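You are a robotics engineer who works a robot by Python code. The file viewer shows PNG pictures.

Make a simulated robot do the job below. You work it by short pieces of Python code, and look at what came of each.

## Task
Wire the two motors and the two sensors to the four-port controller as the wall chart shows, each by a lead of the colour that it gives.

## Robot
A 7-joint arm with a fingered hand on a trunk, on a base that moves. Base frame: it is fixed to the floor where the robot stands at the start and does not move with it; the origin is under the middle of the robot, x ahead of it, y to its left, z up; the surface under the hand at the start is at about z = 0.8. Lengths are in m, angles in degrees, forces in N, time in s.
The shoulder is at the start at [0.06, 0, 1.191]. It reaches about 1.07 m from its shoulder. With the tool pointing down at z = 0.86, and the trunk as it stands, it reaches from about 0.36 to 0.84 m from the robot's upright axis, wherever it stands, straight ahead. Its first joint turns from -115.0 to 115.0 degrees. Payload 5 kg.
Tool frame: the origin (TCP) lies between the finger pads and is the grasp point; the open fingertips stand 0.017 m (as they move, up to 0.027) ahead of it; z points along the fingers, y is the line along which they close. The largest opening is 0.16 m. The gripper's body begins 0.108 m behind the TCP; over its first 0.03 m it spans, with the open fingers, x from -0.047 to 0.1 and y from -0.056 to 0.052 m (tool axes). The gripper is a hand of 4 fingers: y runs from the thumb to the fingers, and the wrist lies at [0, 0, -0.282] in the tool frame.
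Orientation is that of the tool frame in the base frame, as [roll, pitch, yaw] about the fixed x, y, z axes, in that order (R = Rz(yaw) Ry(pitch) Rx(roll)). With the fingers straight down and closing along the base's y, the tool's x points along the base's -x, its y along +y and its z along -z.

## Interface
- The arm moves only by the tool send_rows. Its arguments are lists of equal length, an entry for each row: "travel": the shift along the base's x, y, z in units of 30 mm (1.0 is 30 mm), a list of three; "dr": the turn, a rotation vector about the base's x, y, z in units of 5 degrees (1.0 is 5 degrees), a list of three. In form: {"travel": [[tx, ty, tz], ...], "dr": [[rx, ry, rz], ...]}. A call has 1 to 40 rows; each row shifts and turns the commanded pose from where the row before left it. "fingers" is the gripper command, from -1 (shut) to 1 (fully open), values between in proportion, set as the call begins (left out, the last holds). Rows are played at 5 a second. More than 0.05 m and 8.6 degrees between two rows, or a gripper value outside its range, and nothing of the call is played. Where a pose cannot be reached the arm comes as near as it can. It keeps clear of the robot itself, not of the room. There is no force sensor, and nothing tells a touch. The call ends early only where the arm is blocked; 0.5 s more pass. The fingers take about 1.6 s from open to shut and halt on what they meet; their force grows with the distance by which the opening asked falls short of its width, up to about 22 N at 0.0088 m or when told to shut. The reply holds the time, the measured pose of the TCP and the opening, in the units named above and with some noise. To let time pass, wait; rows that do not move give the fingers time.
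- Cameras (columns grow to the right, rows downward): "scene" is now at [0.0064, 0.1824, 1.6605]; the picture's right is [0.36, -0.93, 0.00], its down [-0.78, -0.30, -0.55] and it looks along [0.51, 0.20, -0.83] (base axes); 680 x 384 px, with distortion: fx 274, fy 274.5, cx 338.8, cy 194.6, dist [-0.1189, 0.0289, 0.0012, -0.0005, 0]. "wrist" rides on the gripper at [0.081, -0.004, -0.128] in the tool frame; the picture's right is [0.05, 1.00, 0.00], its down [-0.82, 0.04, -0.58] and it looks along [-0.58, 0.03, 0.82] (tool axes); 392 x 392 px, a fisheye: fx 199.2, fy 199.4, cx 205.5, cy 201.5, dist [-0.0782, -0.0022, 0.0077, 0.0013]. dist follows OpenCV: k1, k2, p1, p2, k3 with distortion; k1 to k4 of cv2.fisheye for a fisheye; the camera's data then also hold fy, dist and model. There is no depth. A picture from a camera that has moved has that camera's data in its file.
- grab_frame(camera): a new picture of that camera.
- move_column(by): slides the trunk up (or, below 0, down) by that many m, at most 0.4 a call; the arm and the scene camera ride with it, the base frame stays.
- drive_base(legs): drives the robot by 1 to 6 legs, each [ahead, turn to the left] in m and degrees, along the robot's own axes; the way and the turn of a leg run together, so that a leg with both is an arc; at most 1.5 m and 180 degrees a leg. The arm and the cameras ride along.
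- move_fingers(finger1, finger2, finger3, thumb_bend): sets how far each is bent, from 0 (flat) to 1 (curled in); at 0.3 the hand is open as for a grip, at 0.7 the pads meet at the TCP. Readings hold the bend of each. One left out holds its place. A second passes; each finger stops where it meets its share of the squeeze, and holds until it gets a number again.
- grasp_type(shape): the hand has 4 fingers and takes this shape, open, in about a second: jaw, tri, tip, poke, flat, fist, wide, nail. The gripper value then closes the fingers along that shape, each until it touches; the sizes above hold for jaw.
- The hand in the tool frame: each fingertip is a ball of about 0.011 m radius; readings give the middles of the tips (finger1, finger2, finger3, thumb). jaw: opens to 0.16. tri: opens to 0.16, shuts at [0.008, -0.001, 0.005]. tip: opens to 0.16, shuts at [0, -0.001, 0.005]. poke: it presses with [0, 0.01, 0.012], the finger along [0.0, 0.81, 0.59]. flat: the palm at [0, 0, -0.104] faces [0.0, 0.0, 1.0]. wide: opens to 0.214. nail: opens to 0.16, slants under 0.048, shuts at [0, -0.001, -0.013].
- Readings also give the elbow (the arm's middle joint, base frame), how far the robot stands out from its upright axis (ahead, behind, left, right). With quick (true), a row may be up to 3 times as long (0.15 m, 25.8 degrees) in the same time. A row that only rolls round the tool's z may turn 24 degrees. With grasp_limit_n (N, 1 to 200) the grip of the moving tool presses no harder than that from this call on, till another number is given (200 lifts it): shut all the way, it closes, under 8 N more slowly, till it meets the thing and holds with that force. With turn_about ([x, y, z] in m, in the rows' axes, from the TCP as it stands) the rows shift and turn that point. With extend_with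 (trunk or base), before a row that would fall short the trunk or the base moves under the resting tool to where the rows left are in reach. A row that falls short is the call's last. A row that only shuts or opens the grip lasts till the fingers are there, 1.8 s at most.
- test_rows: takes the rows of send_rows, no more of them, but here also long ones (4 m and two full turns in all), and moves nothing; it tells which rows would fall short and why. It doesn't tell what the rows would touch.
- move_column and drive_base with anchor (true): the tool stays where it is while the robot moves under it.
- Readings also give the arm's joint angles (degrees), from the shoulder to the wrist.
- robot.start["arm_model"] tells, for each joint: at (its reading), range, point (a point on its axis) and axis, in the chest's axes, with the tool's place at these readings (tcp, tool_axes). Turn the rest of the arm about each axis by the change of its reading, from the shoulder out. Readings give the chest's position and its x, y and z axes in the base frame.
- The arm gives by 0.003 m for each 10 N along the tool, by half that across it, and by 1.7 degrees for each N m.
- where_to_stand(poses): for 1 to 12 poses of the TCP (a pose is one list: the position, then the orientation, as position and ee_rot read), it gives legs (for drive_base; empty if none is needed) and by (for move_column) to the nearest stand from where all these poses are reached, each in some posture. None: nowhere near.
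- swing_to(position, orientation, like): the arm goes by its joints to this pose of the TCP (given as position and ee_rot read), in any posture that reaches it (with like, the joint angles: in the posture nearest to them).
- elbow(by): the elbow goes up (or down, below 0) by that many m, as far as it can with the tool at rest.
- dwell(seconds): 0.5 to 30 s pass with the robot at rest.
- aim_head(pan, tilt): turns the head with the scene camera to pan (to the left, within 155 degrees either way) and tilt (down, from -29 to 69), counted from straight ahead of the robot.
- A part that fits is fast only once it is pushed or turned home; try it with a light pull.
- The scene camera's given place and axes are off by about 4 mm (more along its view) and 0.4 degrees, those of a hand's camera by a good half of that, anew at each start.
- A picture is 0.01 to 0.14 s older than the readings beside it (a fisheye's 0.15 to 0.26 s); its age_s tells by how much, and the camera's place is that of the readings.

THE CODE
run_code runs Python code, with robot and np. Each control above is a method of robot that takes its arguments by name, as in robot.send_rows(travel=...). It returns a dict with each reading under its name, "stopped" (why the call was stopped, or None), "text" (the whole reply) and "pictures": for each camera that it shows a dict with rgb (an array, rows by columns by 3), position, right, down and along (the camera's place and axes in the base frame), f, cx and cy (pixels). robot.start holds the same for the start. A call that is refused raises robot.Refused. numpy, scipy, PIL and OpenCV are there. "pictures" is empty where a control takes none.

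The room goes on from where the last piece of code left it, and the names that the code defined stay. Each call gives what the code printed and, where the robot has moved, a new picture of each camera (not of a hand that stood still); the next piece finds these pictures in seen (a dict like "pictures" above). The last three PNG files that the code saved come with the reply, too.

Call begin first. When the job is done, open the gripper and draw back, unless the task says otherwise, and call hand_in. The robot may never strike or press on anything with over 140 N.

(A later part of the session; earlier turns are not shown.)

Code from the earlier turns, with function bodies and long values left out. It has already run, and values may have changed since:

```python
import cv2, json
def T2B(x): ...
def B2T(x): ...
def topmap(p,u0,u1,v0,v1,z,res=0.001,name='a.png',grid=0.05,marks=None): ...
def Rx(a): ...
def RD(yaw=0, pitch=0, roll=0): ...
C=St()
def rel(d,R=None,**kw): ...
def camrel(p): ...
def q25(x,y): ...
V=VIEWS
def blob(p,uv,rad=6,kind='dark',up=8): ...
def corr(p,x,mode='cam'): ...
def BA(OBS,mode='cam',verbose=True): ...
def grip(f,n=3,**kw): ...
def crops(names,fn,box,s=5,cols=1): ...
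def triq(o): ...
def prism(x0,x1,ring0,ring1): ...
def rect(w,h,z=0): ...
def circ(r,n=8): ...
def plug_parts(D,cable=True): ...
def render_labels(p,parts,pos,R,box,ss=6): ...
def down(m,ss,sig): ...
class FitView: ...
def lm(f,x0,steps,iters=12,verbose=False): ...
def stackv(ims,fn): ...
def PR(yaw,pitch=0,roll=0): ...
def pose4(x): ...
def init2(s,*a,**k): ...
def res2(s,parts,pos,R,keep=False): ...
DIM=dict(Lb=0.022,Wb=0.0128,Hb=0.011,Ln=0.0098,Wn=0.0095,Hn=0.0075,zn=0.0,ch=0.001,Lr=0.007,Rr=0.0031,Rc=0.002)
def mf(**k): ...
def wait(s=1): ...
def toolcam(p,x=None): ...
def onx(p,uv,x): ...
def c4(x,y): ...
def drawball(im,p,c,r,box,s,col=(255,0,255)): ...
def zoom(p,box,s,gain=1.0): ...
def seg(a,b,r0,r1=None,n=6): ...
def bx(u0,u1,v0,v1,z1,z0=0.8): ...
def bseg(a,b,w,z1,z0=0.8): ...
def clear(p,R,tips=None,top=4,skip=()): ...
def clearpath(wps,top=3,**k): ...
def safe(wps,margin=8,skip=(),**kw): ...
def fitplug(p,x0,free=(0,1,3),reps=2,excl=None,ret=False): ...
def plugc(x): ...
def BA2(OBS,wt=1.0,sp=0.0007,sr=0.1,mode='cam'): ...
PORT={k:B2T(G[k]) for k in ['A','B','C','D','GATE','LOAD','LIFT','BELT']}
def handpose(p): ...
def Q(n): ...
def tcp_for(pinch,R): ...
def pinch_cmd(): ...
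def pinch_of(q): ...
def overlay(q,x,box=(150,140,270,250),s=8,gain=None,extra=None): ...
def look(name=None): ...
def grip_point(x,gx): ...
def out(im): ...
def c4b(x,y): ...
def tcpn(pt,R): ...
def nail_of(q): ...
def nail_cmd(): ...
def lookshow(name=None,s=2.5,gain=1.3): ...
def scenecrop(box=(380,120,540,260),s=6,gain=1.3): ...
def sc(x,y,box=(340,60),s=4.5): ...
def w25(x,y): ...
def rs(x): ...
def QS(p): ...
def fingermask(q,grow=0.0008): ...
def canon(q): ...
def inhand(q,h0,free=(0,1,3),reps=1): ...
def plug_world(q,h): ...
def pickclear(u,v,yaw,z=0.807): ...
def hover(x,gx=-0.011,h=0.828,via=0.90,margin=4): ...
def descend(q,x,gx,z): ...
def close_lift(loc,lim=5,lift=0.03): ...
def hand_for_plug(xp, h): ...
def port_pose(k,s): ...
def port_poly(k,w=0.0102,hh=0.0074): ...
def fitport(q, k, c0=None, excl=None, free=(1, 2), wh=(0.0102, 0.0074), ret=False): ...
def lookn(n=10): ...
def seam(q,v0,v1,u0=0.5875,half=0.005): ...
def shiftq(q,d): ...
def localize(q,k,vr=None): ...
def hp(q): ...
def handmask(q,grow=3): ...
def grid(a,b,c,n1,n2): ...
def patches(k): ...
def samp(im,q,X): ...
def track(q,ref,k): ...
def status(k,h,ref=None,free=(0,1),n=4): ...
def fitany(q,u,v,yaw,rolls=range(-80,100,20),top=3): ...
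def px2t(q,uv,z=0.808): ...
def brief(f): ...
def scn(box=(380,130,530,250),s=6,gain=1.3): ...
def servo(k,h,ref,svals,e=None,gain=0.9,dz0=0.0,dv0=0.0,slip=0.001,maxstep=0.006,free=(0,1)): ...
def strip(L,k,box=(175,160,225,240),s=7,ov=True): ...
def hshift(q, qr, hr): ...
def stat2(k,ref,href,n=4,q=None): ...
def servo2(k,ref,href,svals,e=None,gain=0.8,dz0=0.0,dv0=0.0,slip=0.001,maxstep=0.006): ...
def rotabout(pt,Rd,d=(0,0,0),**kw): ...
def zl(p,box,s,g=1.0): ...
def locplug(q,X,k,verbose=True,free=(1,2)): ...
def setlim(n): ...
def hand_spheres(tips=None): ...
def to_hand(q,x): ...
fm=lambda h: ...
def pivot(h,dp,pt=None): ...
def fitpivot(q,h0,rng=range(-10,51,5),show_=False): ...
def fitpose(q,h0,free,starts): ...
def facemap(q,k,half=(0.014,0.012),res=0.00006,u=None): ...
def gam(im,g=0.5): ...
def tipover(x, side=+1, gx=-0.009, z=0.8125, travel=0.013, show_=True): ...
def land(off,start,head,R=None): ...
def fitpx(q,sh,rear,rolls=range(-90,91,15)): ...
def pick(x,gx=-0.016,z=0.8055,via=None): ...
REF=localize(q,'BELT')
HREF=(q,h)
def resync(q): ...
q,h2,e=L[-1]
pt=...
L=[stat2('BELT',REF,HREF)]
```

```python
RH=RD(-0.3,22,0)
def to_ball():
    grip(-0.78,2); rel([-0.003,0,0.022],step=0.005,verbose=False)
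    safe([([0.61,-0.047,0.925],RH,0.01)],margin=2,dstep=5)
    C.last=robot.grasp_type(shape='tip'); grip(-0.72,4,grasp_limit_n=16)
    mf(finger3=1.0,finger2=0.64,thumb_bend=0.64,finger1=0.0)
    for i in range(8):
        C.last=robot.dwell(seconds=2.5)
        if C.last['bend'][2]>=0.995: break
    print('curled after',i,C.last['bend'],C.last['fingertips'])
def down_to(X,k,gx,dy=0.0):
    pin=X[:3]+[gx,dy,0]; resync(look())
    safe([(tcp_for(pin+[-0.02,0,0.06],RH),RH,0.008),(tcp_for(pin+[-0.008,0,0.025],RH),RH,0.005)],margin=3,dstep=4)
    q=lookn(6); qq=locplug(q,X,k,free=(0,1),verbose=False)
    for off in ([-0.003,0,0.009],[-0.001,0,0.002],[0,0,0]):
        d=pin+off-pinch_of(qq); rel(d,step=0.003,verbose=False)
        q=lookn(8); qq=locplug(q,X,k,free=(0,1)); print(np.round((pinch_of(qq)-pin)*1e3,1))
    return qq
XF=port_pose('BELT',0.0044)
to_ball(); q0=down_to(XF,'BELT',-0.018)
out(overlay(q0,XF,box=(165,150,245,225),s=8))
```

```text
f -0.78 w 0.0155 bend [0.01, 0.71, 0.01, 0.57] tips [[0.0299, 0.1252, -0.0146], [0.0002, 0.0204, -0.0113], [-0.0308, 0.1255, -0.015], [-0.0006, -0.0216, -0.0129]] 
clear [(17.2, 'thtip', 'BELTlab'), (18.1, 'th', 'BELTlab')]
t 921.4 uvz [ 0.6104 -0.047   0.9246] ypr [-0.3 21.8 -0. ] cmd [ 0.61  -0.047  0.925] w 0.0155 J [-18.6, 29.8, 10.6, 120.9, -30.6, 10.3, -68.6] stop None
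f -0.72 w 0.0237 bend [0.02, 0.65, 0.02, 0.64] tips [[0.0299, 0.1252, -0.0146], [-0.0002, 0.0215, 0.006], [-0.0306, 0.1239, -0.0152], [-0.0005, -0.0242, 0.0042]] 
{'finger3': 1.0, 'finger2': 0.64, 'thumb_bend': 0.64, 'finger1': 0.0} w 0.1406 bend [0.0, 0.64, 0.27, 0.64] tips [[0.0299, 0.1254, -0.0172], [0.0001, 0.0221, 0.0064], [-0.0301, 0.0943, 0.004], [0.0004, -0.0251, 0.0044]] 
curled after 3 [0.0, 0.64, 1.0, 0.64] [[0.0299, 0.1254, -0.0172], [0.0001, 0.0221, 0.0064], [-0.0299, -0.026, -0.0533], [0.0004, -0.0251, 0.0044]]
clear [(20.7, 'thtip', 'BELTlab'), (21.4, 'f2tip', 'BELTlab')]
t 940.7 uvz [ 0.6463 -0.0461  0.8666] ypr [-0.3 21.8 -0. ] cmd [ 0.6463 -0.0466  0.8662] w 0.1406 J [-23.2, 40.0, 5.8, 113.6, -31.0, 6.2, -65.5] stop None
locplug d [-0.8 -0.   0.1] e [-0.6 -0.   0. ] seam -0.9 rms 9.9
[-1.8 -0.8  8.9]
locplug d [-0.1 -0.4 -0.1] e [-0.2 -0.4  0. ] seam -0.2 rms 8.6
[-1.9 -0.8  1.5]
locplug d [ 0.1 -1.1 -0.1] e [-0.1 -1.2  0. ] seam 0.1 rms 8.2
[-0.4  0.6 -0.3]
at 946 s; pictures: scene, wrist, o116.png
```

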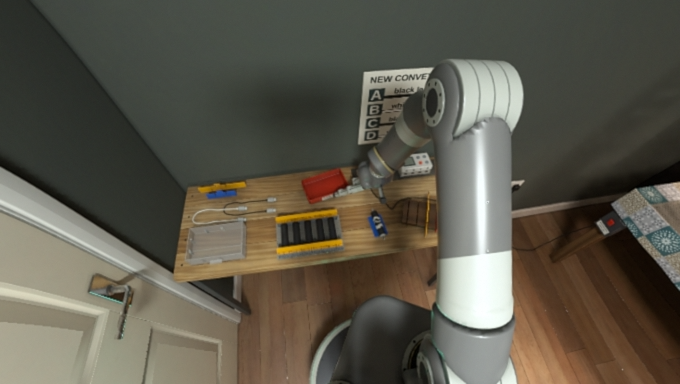

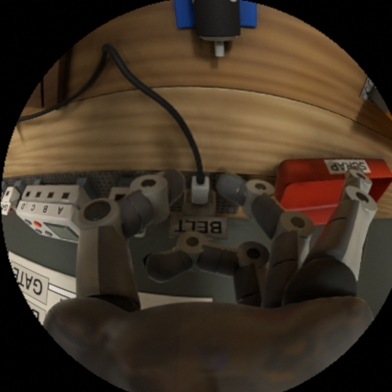

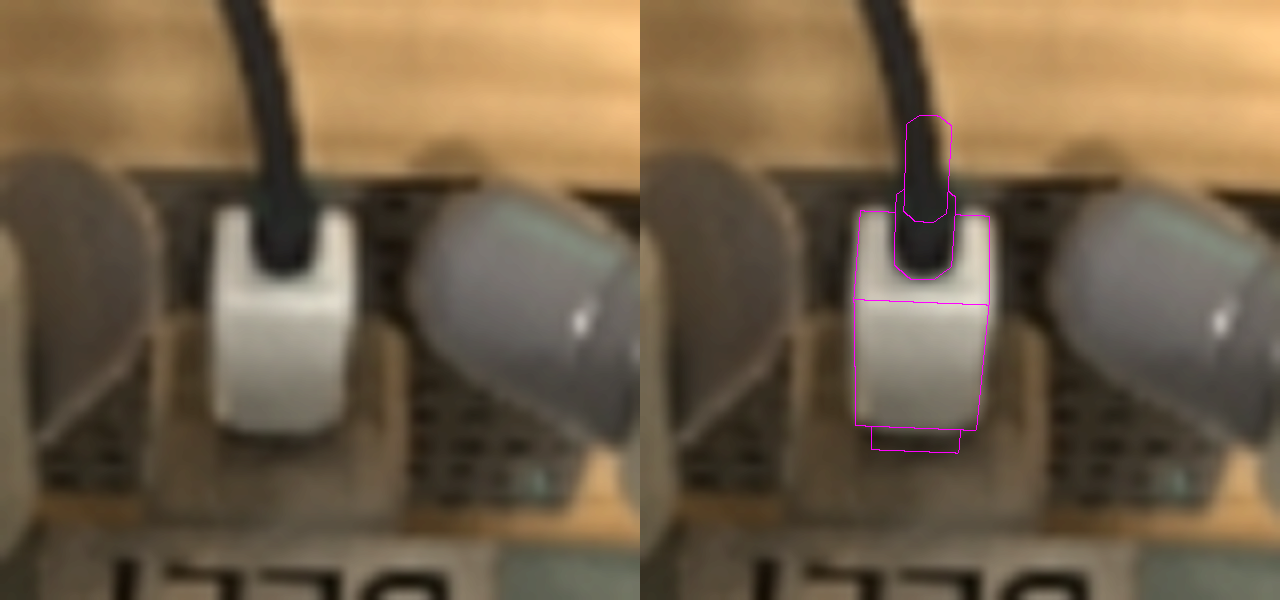

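```python
hA=to_hand(q0,XF)
mf(finger2=0.76,thumb_bend=0.705); q1=lookn(6)
h1,rms=hshift(q1,q0,hA); print(fm(hA),fm(h1),rms, np.round((q1['hand'][0]-Q(V['v%d'%(len(V)-2)])['hand'][0])*1e3,1))
out(np.hstack([zl(k,(172,160,232,220),9) for k in(q0,q1)]))
```

```text
{'finger2': 0.76, 'thumb_bend': 0.705} w 0.1295 bend [0.0, 0.67, 1.0, 0.7] tips [[0.0298, 0.127, -0.0172], [-0.0004, 0.0181, 0.006], [-0.0299, -0.026, -0.0533], [-0.0006, -0.0128, 0.0045]] 
[ 17.1  -1.  -12.1  -0.  -21.8  -0. ] [  7.   -0.  -12.1  -0.  -21.8  -0. ] 13.5337964225862 [-0.2 -3.4 -0.8]
at 948 s; pictures: scene, wrist, o117.png
```

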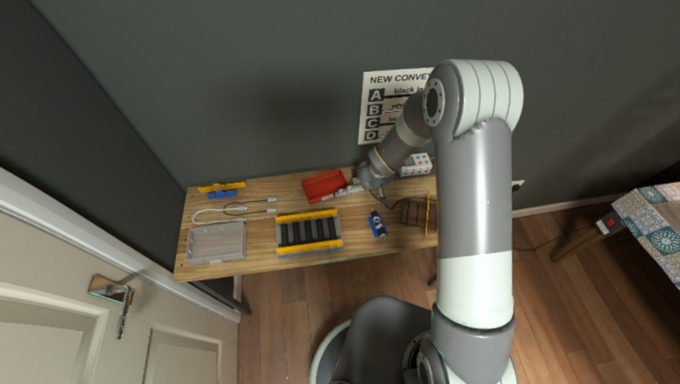

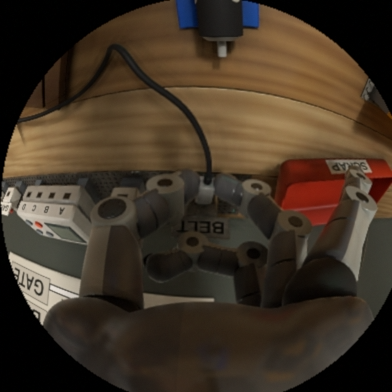

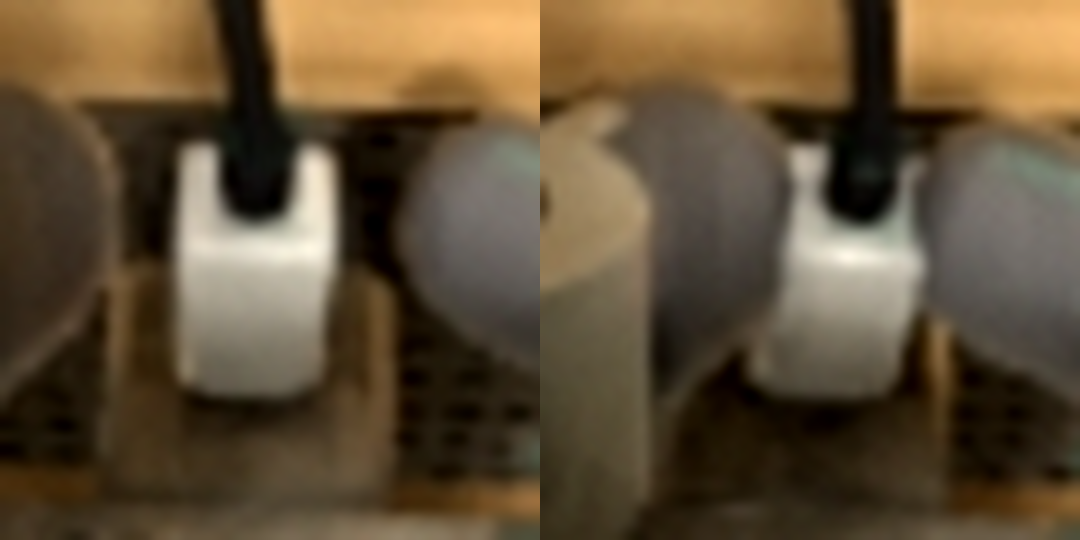

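```python
rel([0,-0.005,0],step=0.0015,verbose=False); q3=lookn(8); print(C.last['fingertips'][1::2])
X0=XF.copy()
x,rms,fv=fitplug(q3,X0,free=(0,1,3),excl=fingermask(q3)); print(x,rms)
out(np.hstack([zl(k,(172,160,232,220),9) for k in(q0,q1,q3)]))
```

```text
[[-0.0001, 0.0194, 0.0048], [0.0005, -0.0121, 0.0031]]
[ 0.6745 -0.0469  0.8361 -3.9607  0.      0.    ] 9.878574620490566
at 949 s; pictures: scene, wrist, o118.png
```

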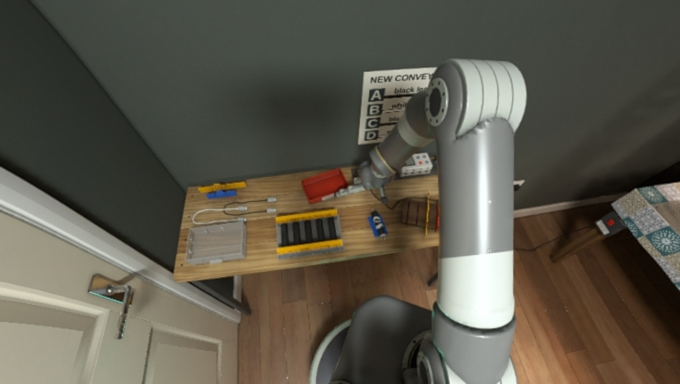

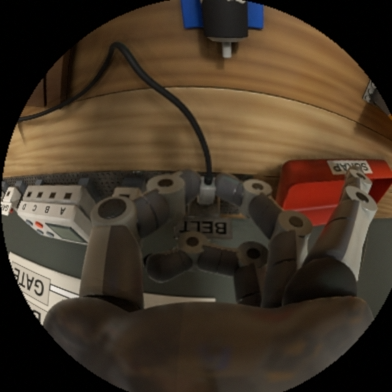

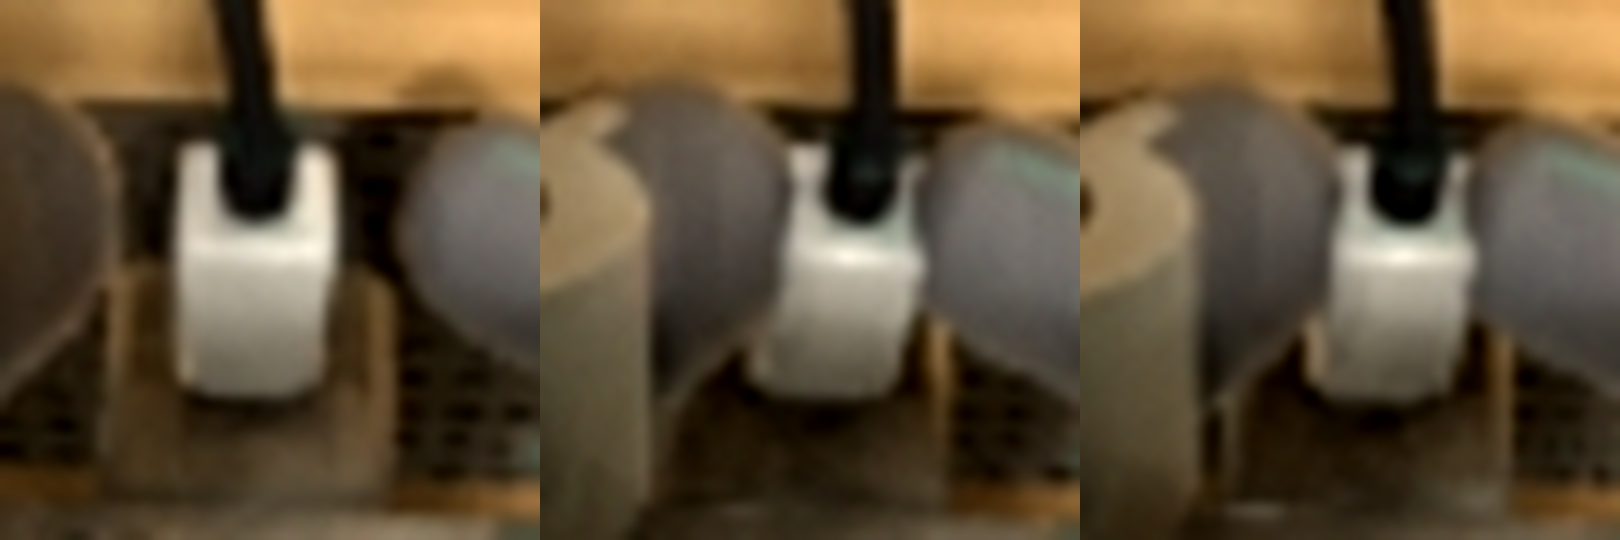

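```python
rel([0,-0.0018,0],step=0.002,verbose=False); q3=lookn(8)
x,rms,fv=fitplug(q3,XF,free=(0,1,3),excl=fingermask(q3)); print(x,rms)
X1=XF.copy(); X1[3]=x[3]
qq=locplug(q3,X1,'BELT',free=(0,1)); hB=to_hand(qq,X1); print(fm(hB))
resync(q3); L=[]
for d in ([-0.005,0,0],[-0.006,0,0],[-0.009,0,0.001]):
    rel(d,step=0.003,verbose=False); q=lookn(6); L.append(q); print(fm(hshift(q,q3,hB)[0]))
REFB=localize(q,'BELT'); h2,_=hshift(q,q3,hB); w=plug_world(REFB,h2); print((w[:3]+PR(*w[3:6])@[DIM['Ln'],0,0]-PORT['BELT'])*1e3,w[3:],(q['hand'][0]-q3['hand'][0])*1e3)
out(np.hstack([np.hstack([zl(k,(180,165,235,225),8) for k in [q3]+L[1:]]),overlay(REFB,w,box=(180,165,235,225),s=8,extra=[port_poly('BELT')])[:,440:]]))
```

```text
[ 0.6726 -0.0468  0.8361 -1.1503  0.      0.    ] 10.436646796600611
locplug d [ 0.7 -0.4  0.7] e [ 1.7 -0.3  0. ] seam 1.0 rms 10.4
[ 17.4   5.1 -12.6  -1.  -21.8  -0.5]
[ 17.9   5.1 -12.6  -1.  -21.8  -0.5]
[ 17.7   5.1 -12.6  -1.  -21.8  -0.5]
[ 17.7   5.1 -12.6  -1.  -21.8  -0.5]
localize d [ 0.33 -0.34  0.64] seam sd 0.12
[-13.6919   0.3778   0.5164] [-1.1816 -0.0422 -0.1031] [-18.0109   0.6083   0.5055]
at 954 s; pictures: scene, wrist, o119.png
```

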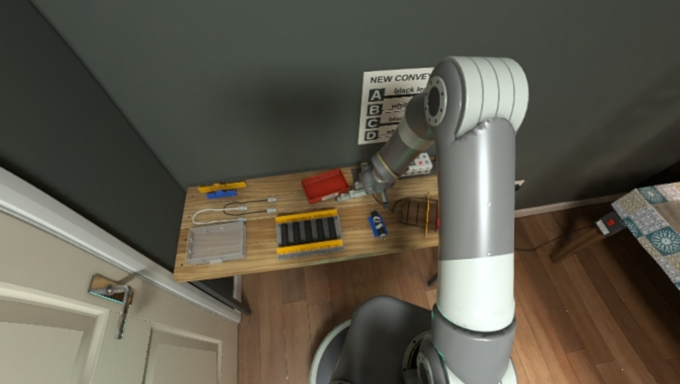

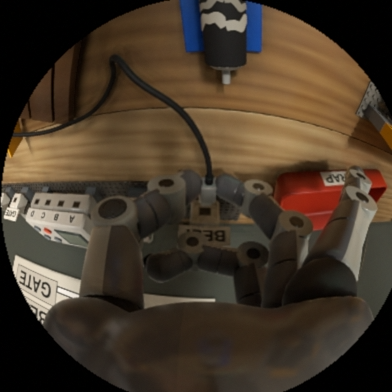

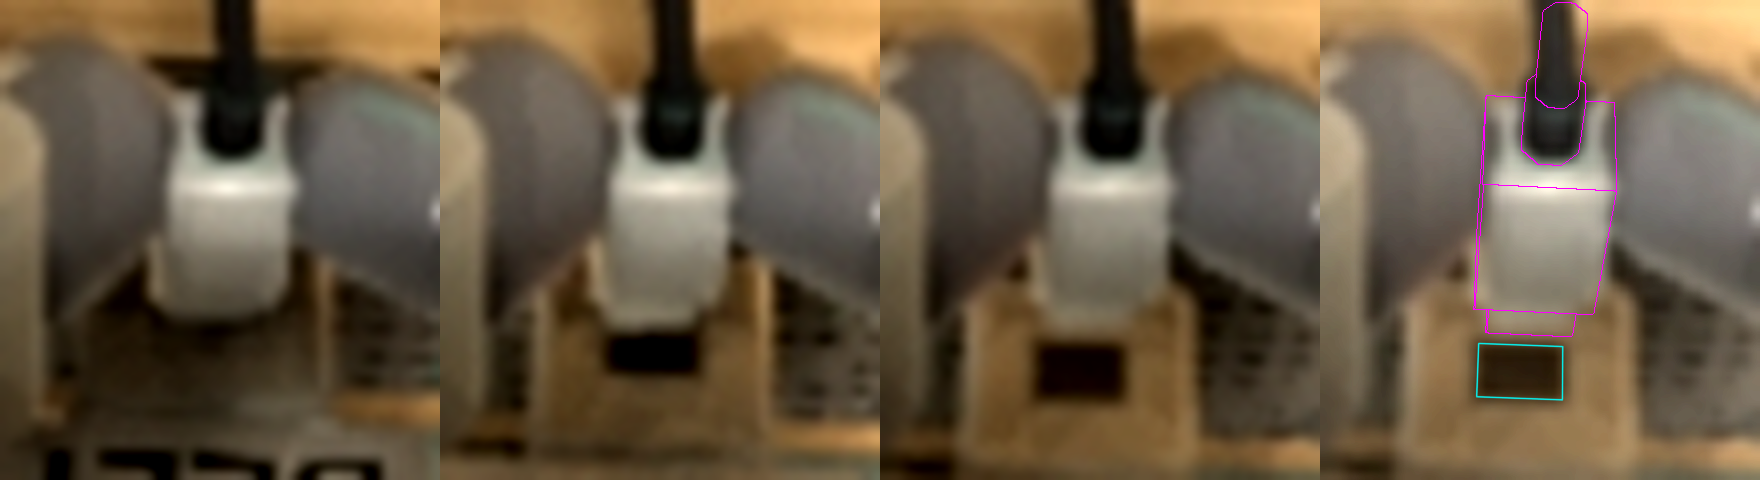

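```python
hB=h2.copy(); HREF=(q,hB); resync(REFB)
def goto_port(k,h,s=-0.017,dz=0.001,lift=0.008):
    tp,Rp=hand_for_plug(port_pose(k,s),h); tp[2]+=dz; cur=B2T(C.p)
    safe([([min(cur[0],tp[0]),cur[1],cur[2]+lift],None,0.006),(tp+[-0.002,0.004*np.sign(cur[1]-tp[1]),lift],Rp,0.012),(tp,Rp,0.003)],margin=2)
goto_port('A',hB)
q=lookn(8); REF=localize(q,'A',vr=(-0.145,-0.085))
q_,h2,e=stat2('A',REF,HREF,q=q)
out(overlay(q_,plug_world(q_,h2),box=(165,155,255,235),s=9,extra=[port_poly(k) for k in 'ABCD']))
```

```text
clear [(23.2, 'f2tip', 'table'), (23.7, 'thtip', 'table')]
t 958.4 uvz [ 0.6285 -0.2017  0.8432] ypr [ 0.6 21.7 -0.1] cmd [ 0.6313 -0.1999  0.8422] w 0.1275 J [5.6, 45.7, 18.8, 110.4, -40.8, 8.1, -79.4] stop None
localize d [0.44 0.85 0.71] seam sd 0.05
s -18.8 dv 0.2 dz 2.7 | h [18.   5.4] 7.7 | lag [-2.  -0.   1.6] | trk [0.4 0.9 0.7] 0.3 w 0.1275
at 959 s; pictures: scene, wrist, o120.png
```

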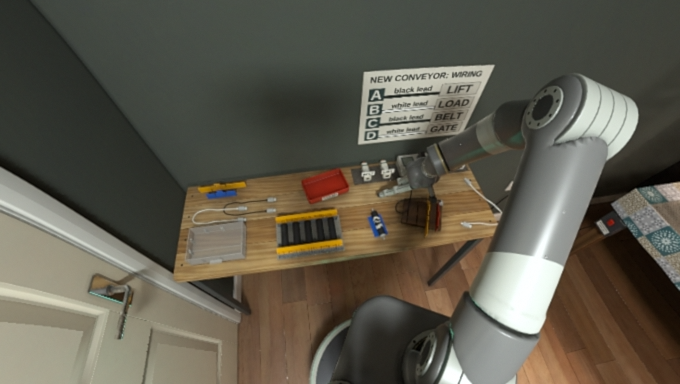

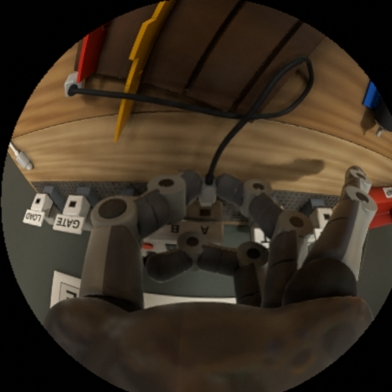

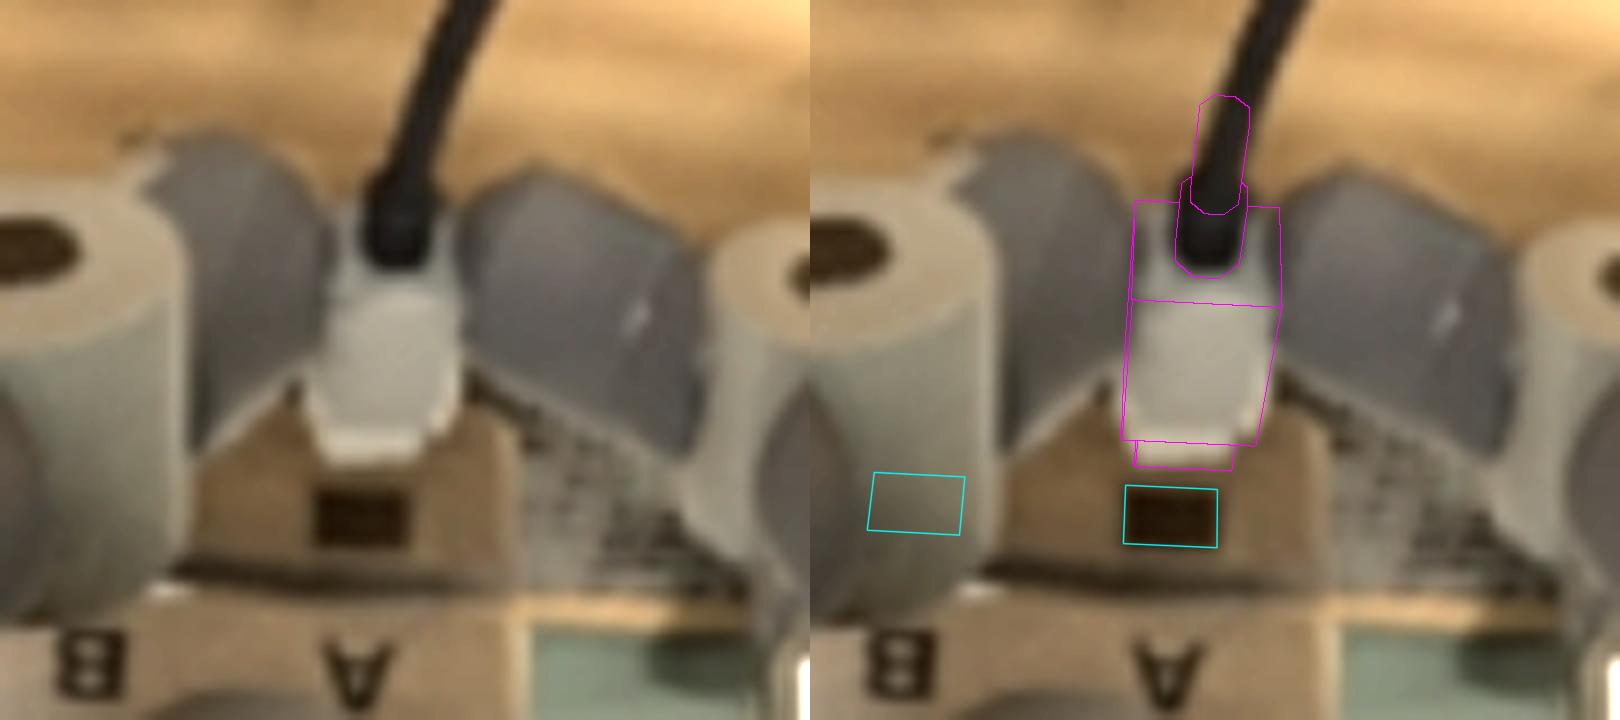

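```python
SEAMV=[(-0.25,-0.21),(-0.135,-0.085)]
def patches(k):
    v=PORT[k][1]; u=PORT[k][0]
    P_=[grid([0.580,a,0.8],[0.60,a,0.8],[0.580,b,0.8],20,40) for a,b in (SEAMV or [(v-0.025,v+0.06)])]
    if k in 'ABCD':
        P_.append(grid([u,v-0.03,0.843],[u+0.004,v-0.03,0.863],[u,v+0.022,0.843],24,60))
    else: P_.append(grid([u+0.0015,v-0.026,0.853],[u+0.0035,v-0.026,0.872],[u+0.0015,v+0.026,0.853],24,70))
    return P_
h=h2.copy(); h[0]=0.0174; HREF=(q,h)
L=servo2('A',REF,HREF,[-0.014,-0.010,-0.006,-0.003,-0.001],gain=0.9,slip=0.002)
out(strip(L[-4:],'A',box=(180,165,235,235),s=7))
```

```text
s -19.3 dv 0.3 dz 2.5 | h [17.4  5.4] 1.4 | lag [-2.   0.1  1.7] | trk [0.4 1.  0.7] 1.1 w 0.1275
s -13.7 dv -0.2 dz -1.2 | h [17.4  5.4] 3.4 | lag [-1.7 -0.2  0.2] | trk [ 0.1  0.4 -0.1] 4.6 w 0.1275
s -10.2 dv -0.1 dz 0.4 | h [17.4  5.3] 3.6 | lag [-1.8 -0.3  0.7] | trk [0.1 1.  0.9] 7.7 w 0.1275
s -5.8 dv 0.8 dz -0.0 | h [17.4  5.4] 3.7 | lag [-1.7  0.5  0.7] | trk [ 0.7  1.  -0.1] 9.1 w 0.1275
s -3.5 dv -1.1 dz 0.7 | h [17.3  5.4] 3.4 | lag [-2.1 -0.7  1.3] | trk [0.4 0.5 0.8] 8.7 w 0.1275
s -1.1 dv -0.3 dz 0.5 | h [17.2  5.4] 5.5 | lag [-2.1 -0.9  1.8] | trk [ 0.3 -0.7  1. ] 8.7 w 0.1275
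at 966 s; pictures: scene, wrist, o121.png
```

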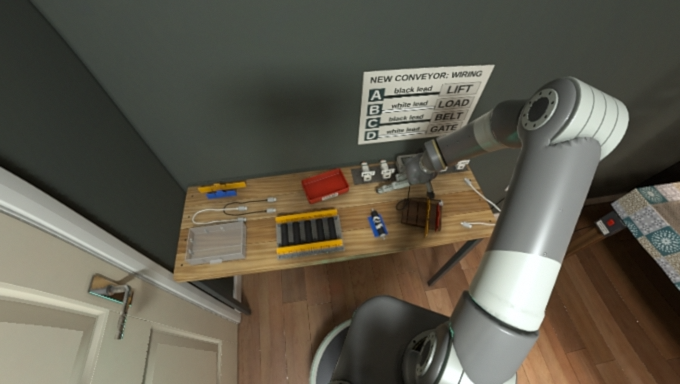

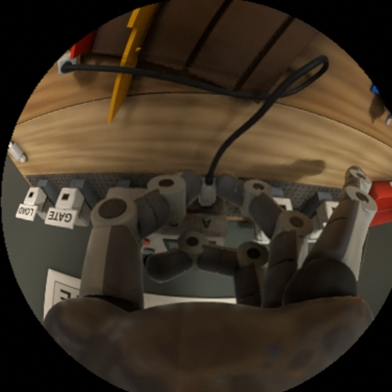

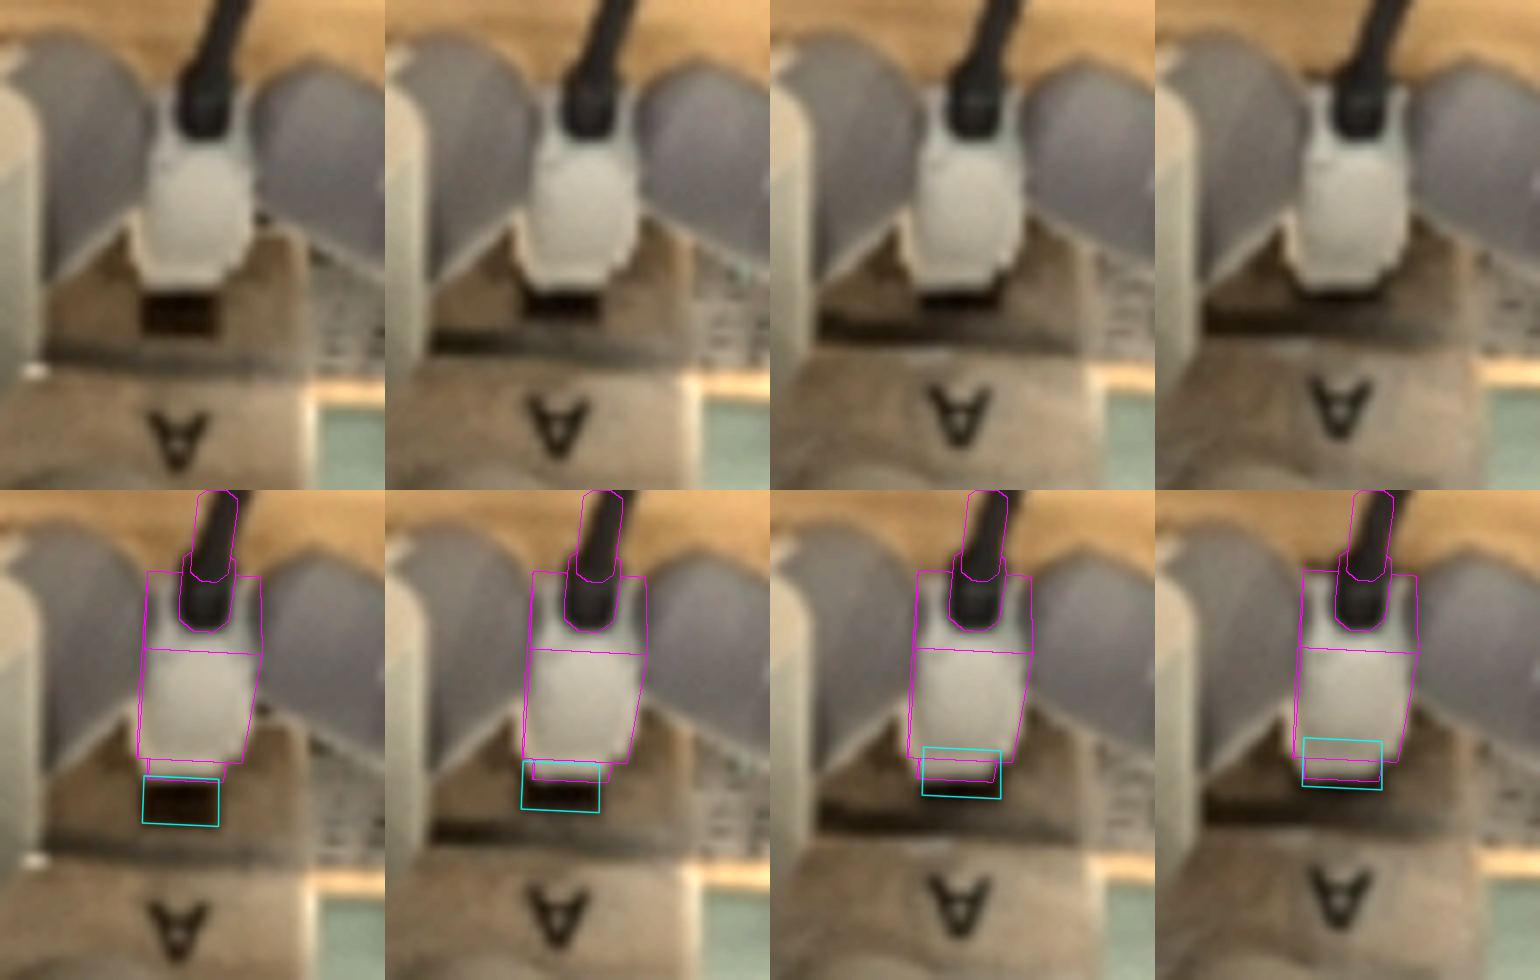

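```python
L=servo2('A',REF,HREF,[0.001,0.0025,0.004,0.0055,0.007,0.0085,0.0095],maxstep=0.0016,gain=0.4,slip=0.002)
print(C.last['fingertips'][1::2],clear(L[-1][0]['hand'][0],RH,top=2))
out(strip(L[-6:],'A',box=(182,165,232,230),s=6))
```

```text
s -1.2 dv -0.4 dz 0.5 | h [17.2  5.4] 5.7 | lag [-2.2 -0.9  1.8] | trk [ 0.2 -0.6  1. ] 8.8 w 0.1275
s -0.0 dv -0.5 dz 0.4 | h [17.1  5.5] 9.1 | lag [-2.6 -1.3  2. ] | trk [-0.5 -0.6  2.2] 8.2 w 0.1275
s 1.5 dv -0.3 dz -0.0 | h [17.   5.4] 9.0 | lag [-2.5 -1.3  1.8] | trk [-0.5  0.   1.6] 8.8 w 0.127
s 2.6 dv 0.2 dz 0.1 | h [17.   5.5] 10.7 | lag [-3.  -0.9  1.9] | trk [0.  1.  0.8] 8.3 w 0.127
s 3.3 dv 0.0 dz -0.4 | h [17.   5.5] 11.8 | lag [-3.9 -1.   1.5] | trk [-0.4  0.4  0.8] 8.4 w 0.127
s 3.1 dv -0.1 dz -0.7 | h [16.6  5.6] 11.0 | lag [-5.3 -1.2  1.2] | trk [-0.5  0.4  1. ] 8.8 w 0.1271
s 3.5 dv 0.2 dz -0.7 | h [16.6  5.6] 9.8 | lag [-6.4 -0.9  1. ] | trk [-0.3  0.4  0.9] 8.7 w 0.127
s 5.7 dv 0.1 dz -0.6 | h [16.6  5.7] 13.1 | lag [-5.9 -1.1  0.9] | trk [-0.2  0.9  1.4] 8.8 w 0.1268
[[0.0005, 0.0198, 0.0052], [0.0002, -0.0115, 0.0037]] [(7.1, 'f3', 'ctrl'), (9.8, 'thtip', 'ctrl')]
at 973 s; pictures: scene, wrist, o122.png
```

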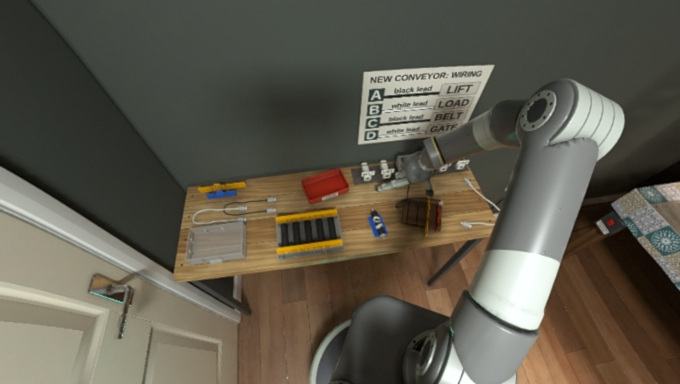

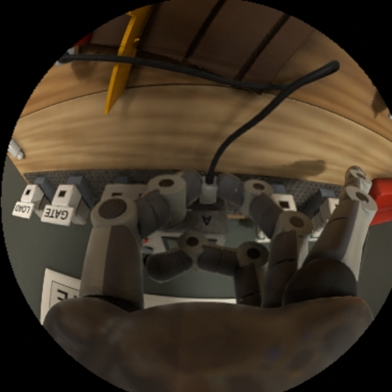

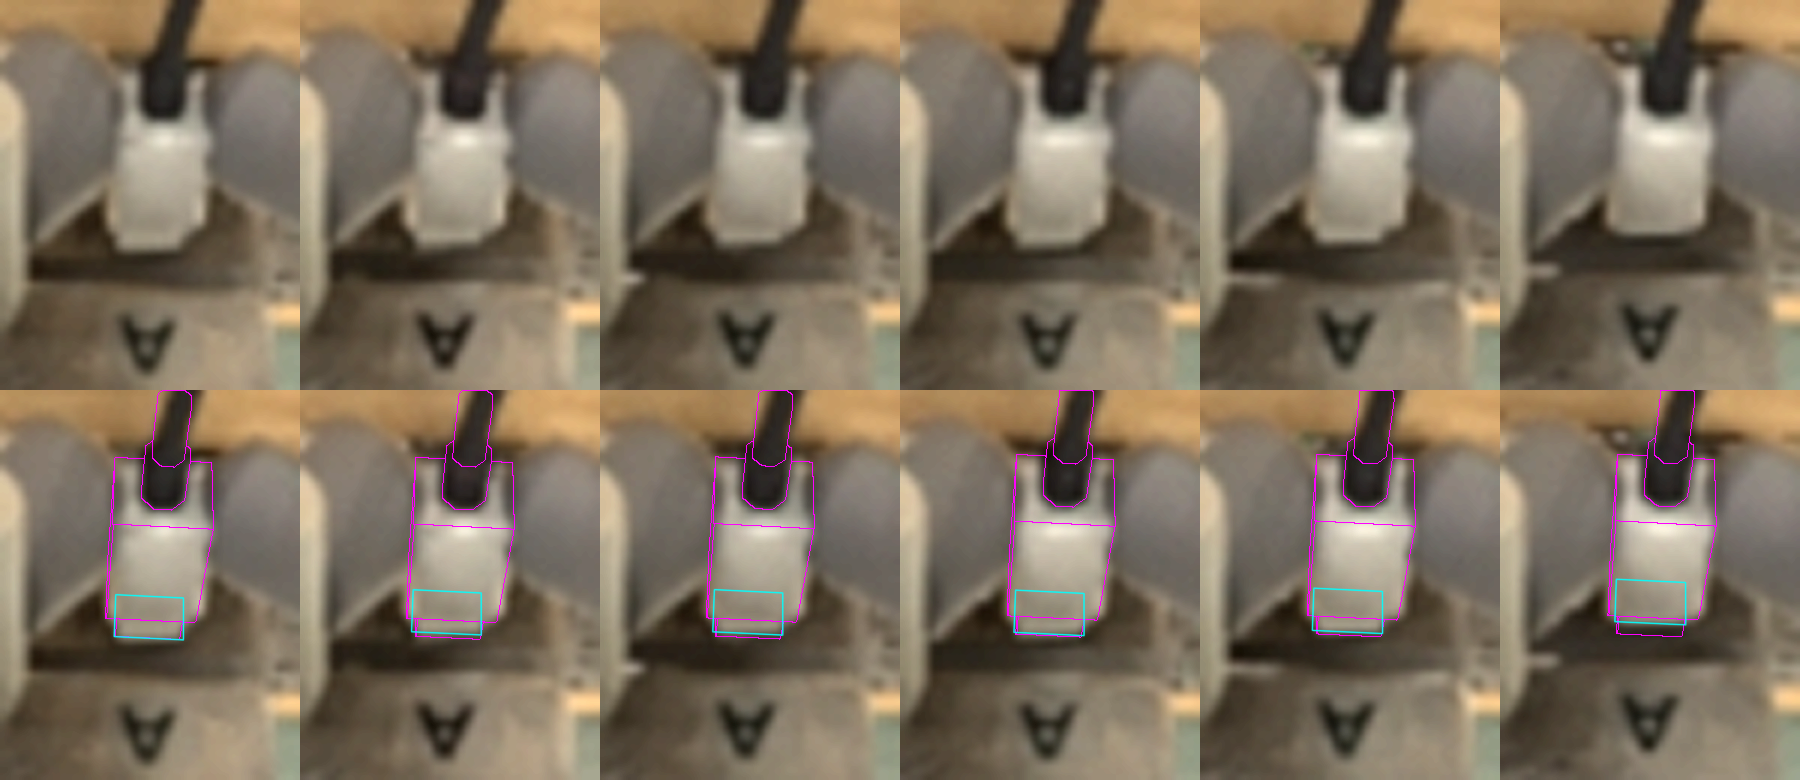

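```python
L=[L[-1]]
for i in range(5):
    rel([0.0014,0,0],verbose=False); L.append(stat2('A',REF,HREF))
    lag=L[-1][0]['hand'][0][0]-B2T(C.p)[0]
    if lag<-0.0088 or L[-1][1][0]<0.0145: break
print(C.last['fingertips'][1::2],clear(L[-1][0]['hand'][0],RH,top=2))
out(strip(L[-6:],'A',box=(182,165,232,230),s=6))
```

```text
s 6.0 dv 0.3 dz -1.2 | h [16.2  5.7] 11.4 | lag [-6.6 -0.8  0.3] | trk [0.3 0.5 1. ] 8.8 w 0.1269
s 6.4 dv 0.2 dz -0.9 | h [15.8  5.9] 14.1 | lag [-7.2 -1.2  0.8] | trk [-0.6  0.   1.2] 9.7 w 0.1268
s 10.8 dv 2.5 dz -1.3 | h [13.5  6.9] 13.5 | lag [-2.1  0.1  1.1] | trk [-1.   0.8  1.9] 10.5 w 0.1249
[[-0.0003, 0.0178, 0.0043], [-0.0001, -0.0092, 0.0029]] [(1.9, 'thtip', 'ctrl'), (3.0, 'f2tip', 'ctrl')]
at 976 s; pictures: scene, wrist, o123.png
```

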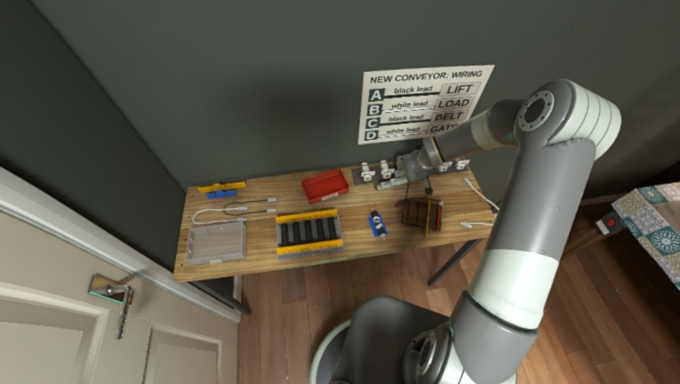

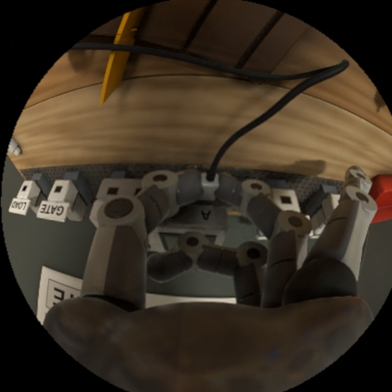

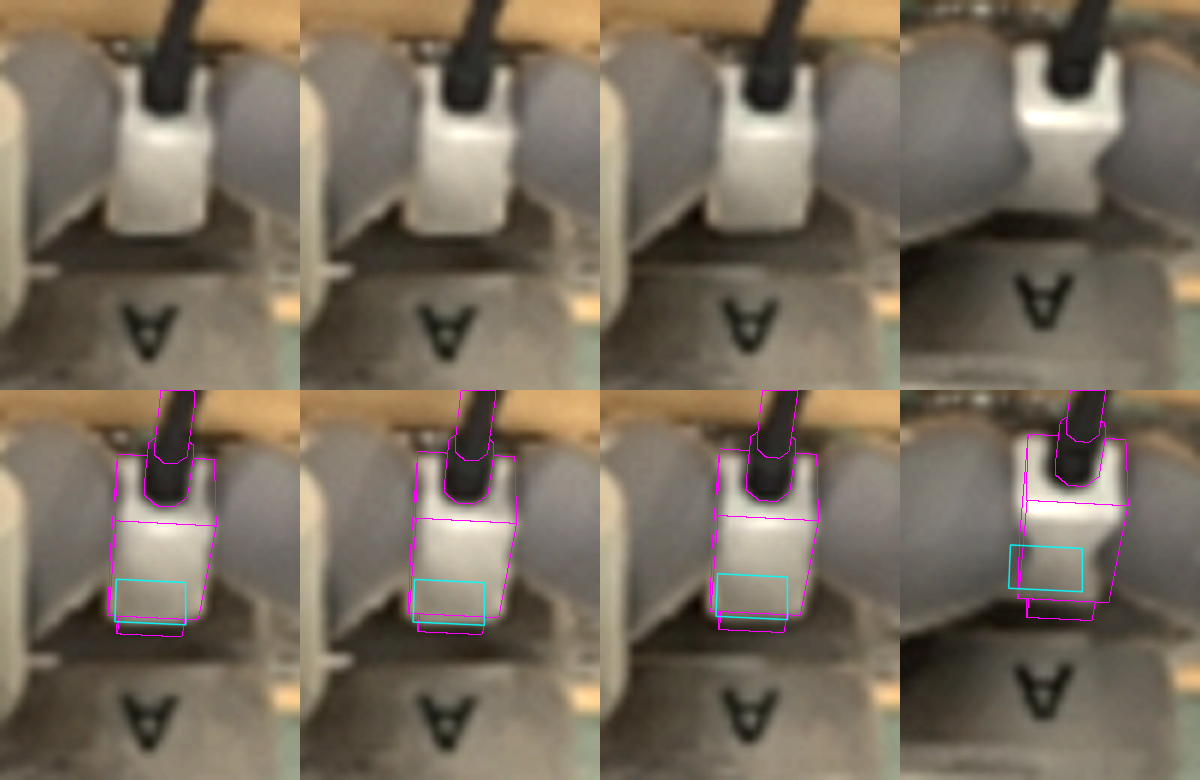

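```python
mf(finger2=0.62,thumb_bend=0.62)
rel([-0.012,0,0],step=0.004,verbose=False); resync(look())
rel([-0.004,0,0.03],step=0.006,verbose=False)
def topview(k,du=0.058,z=0.905,dv=0.0):
    # camera nearly above the port face
    R=RD(0,0,0); p=np.array([PORT[k][0]+du-0.012,PORT[k][1]+dv,z])
    safe([([B2T(C.p)[0],p[1],z],R,0.01),(p,R,0.01)],margin=3,dstep=5); return lookn(14)
print(clear(np.array([0.70,-0.195,0.905]),RD(0,0,0)))
q=topview('A',du=0.035)
print(B2T(q['position']))
def gapview(q,k,ss=(0.0093,),res=0.00008):
    c=PORT[k]; im=topmap(q,c[0]-0.04,c[0]+0.008,c[1]-0.018,c[1]+0.018,0.8361+0.0054,res,None,grid=0)
    im=np.clip(im*(230/np.percentile(im,99)),0,255).astype(np.uint8)
    for u,col in [(c[0],(0,255,255))]+[(c[0]+s-0.0093-0.022,(255,0,255)) for s in ss]:
        r=int((c[0]+0.008-u)/res); cv2.line(im,(0,r),(70,r),col,1); cv2.line(im,(im.shape[1]-70,r),(im.shape[1],r),col,1)
    return im
out(np.hstack([gapview(q,'A',(0.0044,0.0064,0.0093)),cv2.resize(zl(q,(180,130,230,190),10),(500,600))[:600]]))
```

```text
{'finger2': 0.62, 'thumb_bend': 0.62} w 0.1319 bend [0.0, 0.62, 1.0, 0.68] tips [[0.0298, 0.127, -0.0172], [-0.0001, 0.0266, 0.0058], [-0.0299, -0.026, -0.0533], [-0.0002, -0.0155, 0.0043]] 
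[(14.7, 'thtip', 'ctrl'), (16.0, 'f2tip', 'ctrl'), (17.0, 'wrist', 'wall'), (22.0, 'body', 'wall')]
clear [(14.7, 'thtip', 'ctrl'), (15.4, 'wrist', 'wall')]
t 983.3 uvz [ 0.7009 -0.1936  0.9031] ypr [-0.1 -0.   0.2] cmd [ 0.7016 -0.1946  0.905 ] w 0.1319 J [-0.1, 56.0, 26.6, 74.3, -44.4, 65.3, -106.1] stop None
[ 0.6223 -0.1945  1.032 ]
Traceback (most recent call last):
  File "code140", line 17, in <module>
    out(np.hstack([gapview(q,'A',(0.0044,0.0064,0.0093)),cv2.resize(zl(q,(180,130,230,190),10),(500,600))[:600]]))
        ~~~~~~~~~^^^^^^^^^^^^^^^^^^^^^^^^^^^^^^^^^^^^^^^^^^^^^^^^^^^^^^^^^^^^^^^^^^^^^^^^^^^^^^^^^^^^^^^^^^^^^^^^
ValueError: all the input array dimensions except for the concatenation axis must match exactly, but along dimension 0, the array at index 0 has size 601 and the array at index 1 has size 600
at 984 s; pictures: scene, wrist
```

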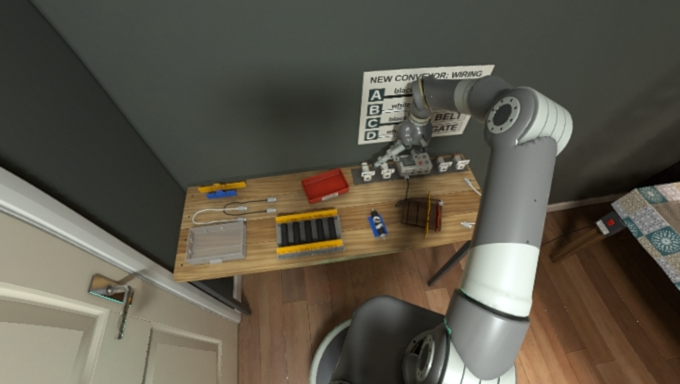

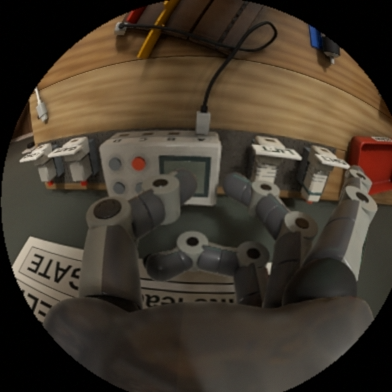

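```python
def hcat(ims):
    H=max(i.shape[0] for i in ims); return np.hstack([np.pad(i,((0,H-i.shape[0]),(0,4),(0,0))) for i in ims])
print(C.last['bend'],C.last['fingertips'])
su,sd=seam(q,-0.135,-0.085); print('seam',su,sd)
x,rms,fv=fitplug(q,port_pose('A',0.007),free=(0,1,3)); print('s',(x[0]+0.0093-PORT['A'][0])*1e3,x,rms)
out(hcat([gapview(q,'A',(0.0044,0.0064,0.0093)),zl(q,(185,100,225,150),14)]))
```

```text
[0.0, 0.62, 1.0, 0.68] [[0.0298, 0.127, -0.0172], [-0.0001, 0.0266, 0.0058], [-0.0299, -0.026, -0.0533], [-0.0002, -0.0155, 0.0043]]
seam 0.5881329045548748 6.003882886160698e-05
s 6.497625126991036 [ 0.6758 -0.1948  0.8361 -2.265   0.      0.    ] 7.925793006337874
at 984 s; pictures: o124.png
```

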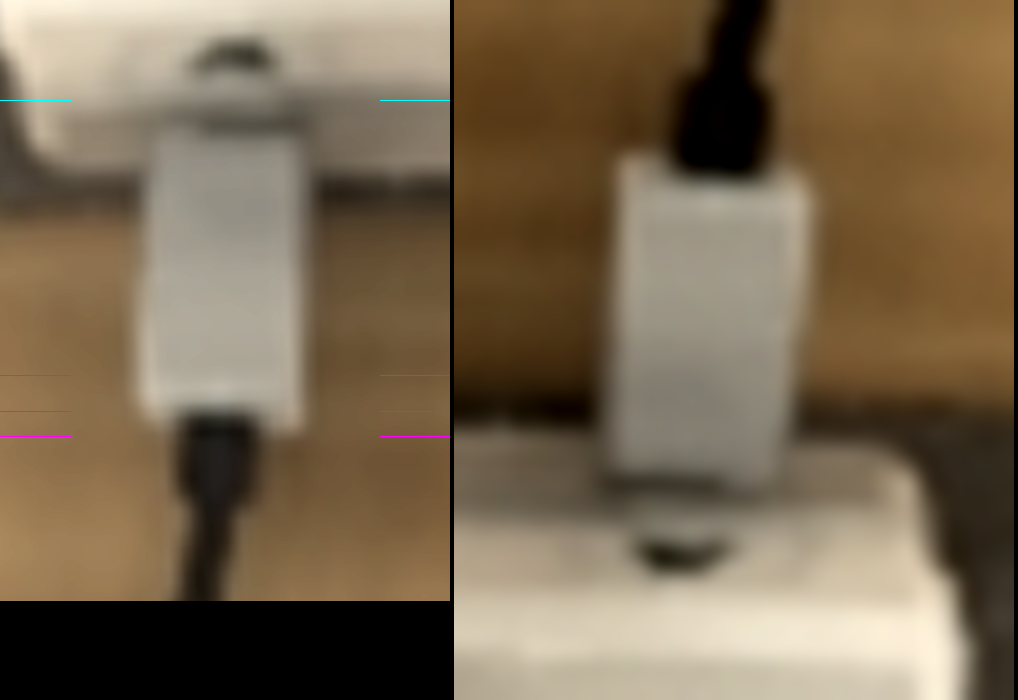

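```python
safe([([0.63,-0.1946,0.905],RH,0.01)],margin=3,dstep=5)
mf(finger2=0.62,thumb_bend=0.62); wait(1)
mf(finger2=0.66,thumb_bend=0.66); wait(1)
XA=np.array([0.6760,-0.1948,0.8361,-2,0,0])
pin=XA[:3]+[-0.022-0.0135,0,0]
resync(look())
safe([(tcp_for(pin+[-0.006,0,0.025],RH),RH,0.006)],margin=3)
def locplug(q,X,k,verbose=True,free=(0,1)):
    x,rms,fv=fitplug(q,X,free=free,excl=fingermask(q)); cam=B2T(q['position']); v=PORT[k][1]
    vr=SEAMV[-1] if SEAMV else (v-0.02,v+0.05); su,sd=seam(q,*vr)
    r=X[:3]+[-0.015,0,0]-cam; r/=np.linalg.norm(r); rs=np.array([0.5885,v,0.8])-cam
    P_=np.eye(3)-np.outer(r,r); e=X[:3]-x[:3]; ws=0.0004 if sd<0.0004 else 0.01
    A=np.vstack([P_/0.00025,np.array([[1,0,-rs[0]/rs[2]]])/ws,np.eye(3)/0.0012]); b=np.r_[P_@e/0.00025,(0.5885-su)/ws,0,0,0]
    d=np.linalg.lstsq(A,b,rcond=None)[0]
    if verbose: print('locplug d',np.round(d*1e3,1),'e',np.round(e*1e3,1),'seam',round((0.5885-su)*1e3,1),round(sd*1e3,2),'rms',round(rms,1))
    return shiftq(q,d)
q=lookn(6); qq=locplug(q,XA,'A')
for off in ([-0.002,0,0.008],[0,0,0]):
    rel(pin+off-pinch_of(qq),step=0.003,verbose=False); q=lookn(8); qq=locplug(q,XA,'A'); print(np.round((pinch_of(qq)-pin)*1e3,1))
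out(overlay(qq,XA,box=(165,150,245,225),s=8))
```

```text
clear [(14.7, 'thtip', 'ctrl'), (16.2, 'f2tip', 'ctrl')]
t 985.8 uvz [ 0.6277 -0.1951  0.9042] ypr [-0.5 22.  -0.2] cmd [ 0.63   -0.1946  0.905 ] w 0.1319 J [10.3, 38.9, 25.5, 112.6, -40.2, 14.8, -81.8] stop None
{'finger2': 0.62, 'thumb_bend': 0.62} w 0.1437 bend [0.0, 0.62, 1.0, 0.62] tips [[0.0298, 0.127, -0.0172], [-0.0001, 0.0266, 0.0058], [-0.0299, -0.026, -0.0533], [-0.0007, -0.0276, 0.0036]] 
w 0.1438 bend [0.0, 0.62, 1.0, 0.62] tips [[0.0298, 0.127, -0.0172], [-0.0001, 0.0266, 0.0058], [-0.0299, -0.026, -0.0533], [-0.0007, -0.0276, 0.0036]]
{'finger2': 0.66, 'thumb_bend': 0.66} w 0.1373 bend [0.0, 0.66, 1.0, 0.66] tips [[0.0298, 0.127, -0.0172], [-0.0001, 0.0191, 0.0053], [-0.0299, -0.026, -0.0533], [-0.0006, -0.0211, 0.0034]] 
w 0.1373 bend [0.0, 0.66, 1.0, 0.66] tips [[0.0298, 0.127, -0.0172], [-0.0001, 0.0191, 0.0053], [-0.0299, -0.026, -0.0533], [-0.0006, -0.0211, 0.0034]]
clear [(31.8, 'thtip', 'ctrl'), (33.4, 'f2tip', 'ctrl')]
t 991.9 uvz [ 0.633  -0.1924  0.8653] ypr [-0.5 21.9 -0.2] cmd [ 0.6324 -0.1943  0.8662] w 0.1373 J [5.5, 42.9, 20.2, 111.2, -41.0, 10.3, -78.0] stop None
locplug d [ 0.8 -0.2 -0. ] e [ 0.7 -0.2  0. ] seam 1.0 0.1 rms 6.1
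locplug d [ 0.9 -1.2 -1.4] e [-1.4 -1.3  0. ] seam 0.5 0.11 rms 6.3
[-1.  -0.4  6.8]
locplug d [-0.6 -0.8 -0.9] e [-2.  -0.8  0. ] seam 0.5 1.32 rms 6.2
[-2.1  1.1  1. ]
at 996 s; pictures: scene, wrist, o125.png
```

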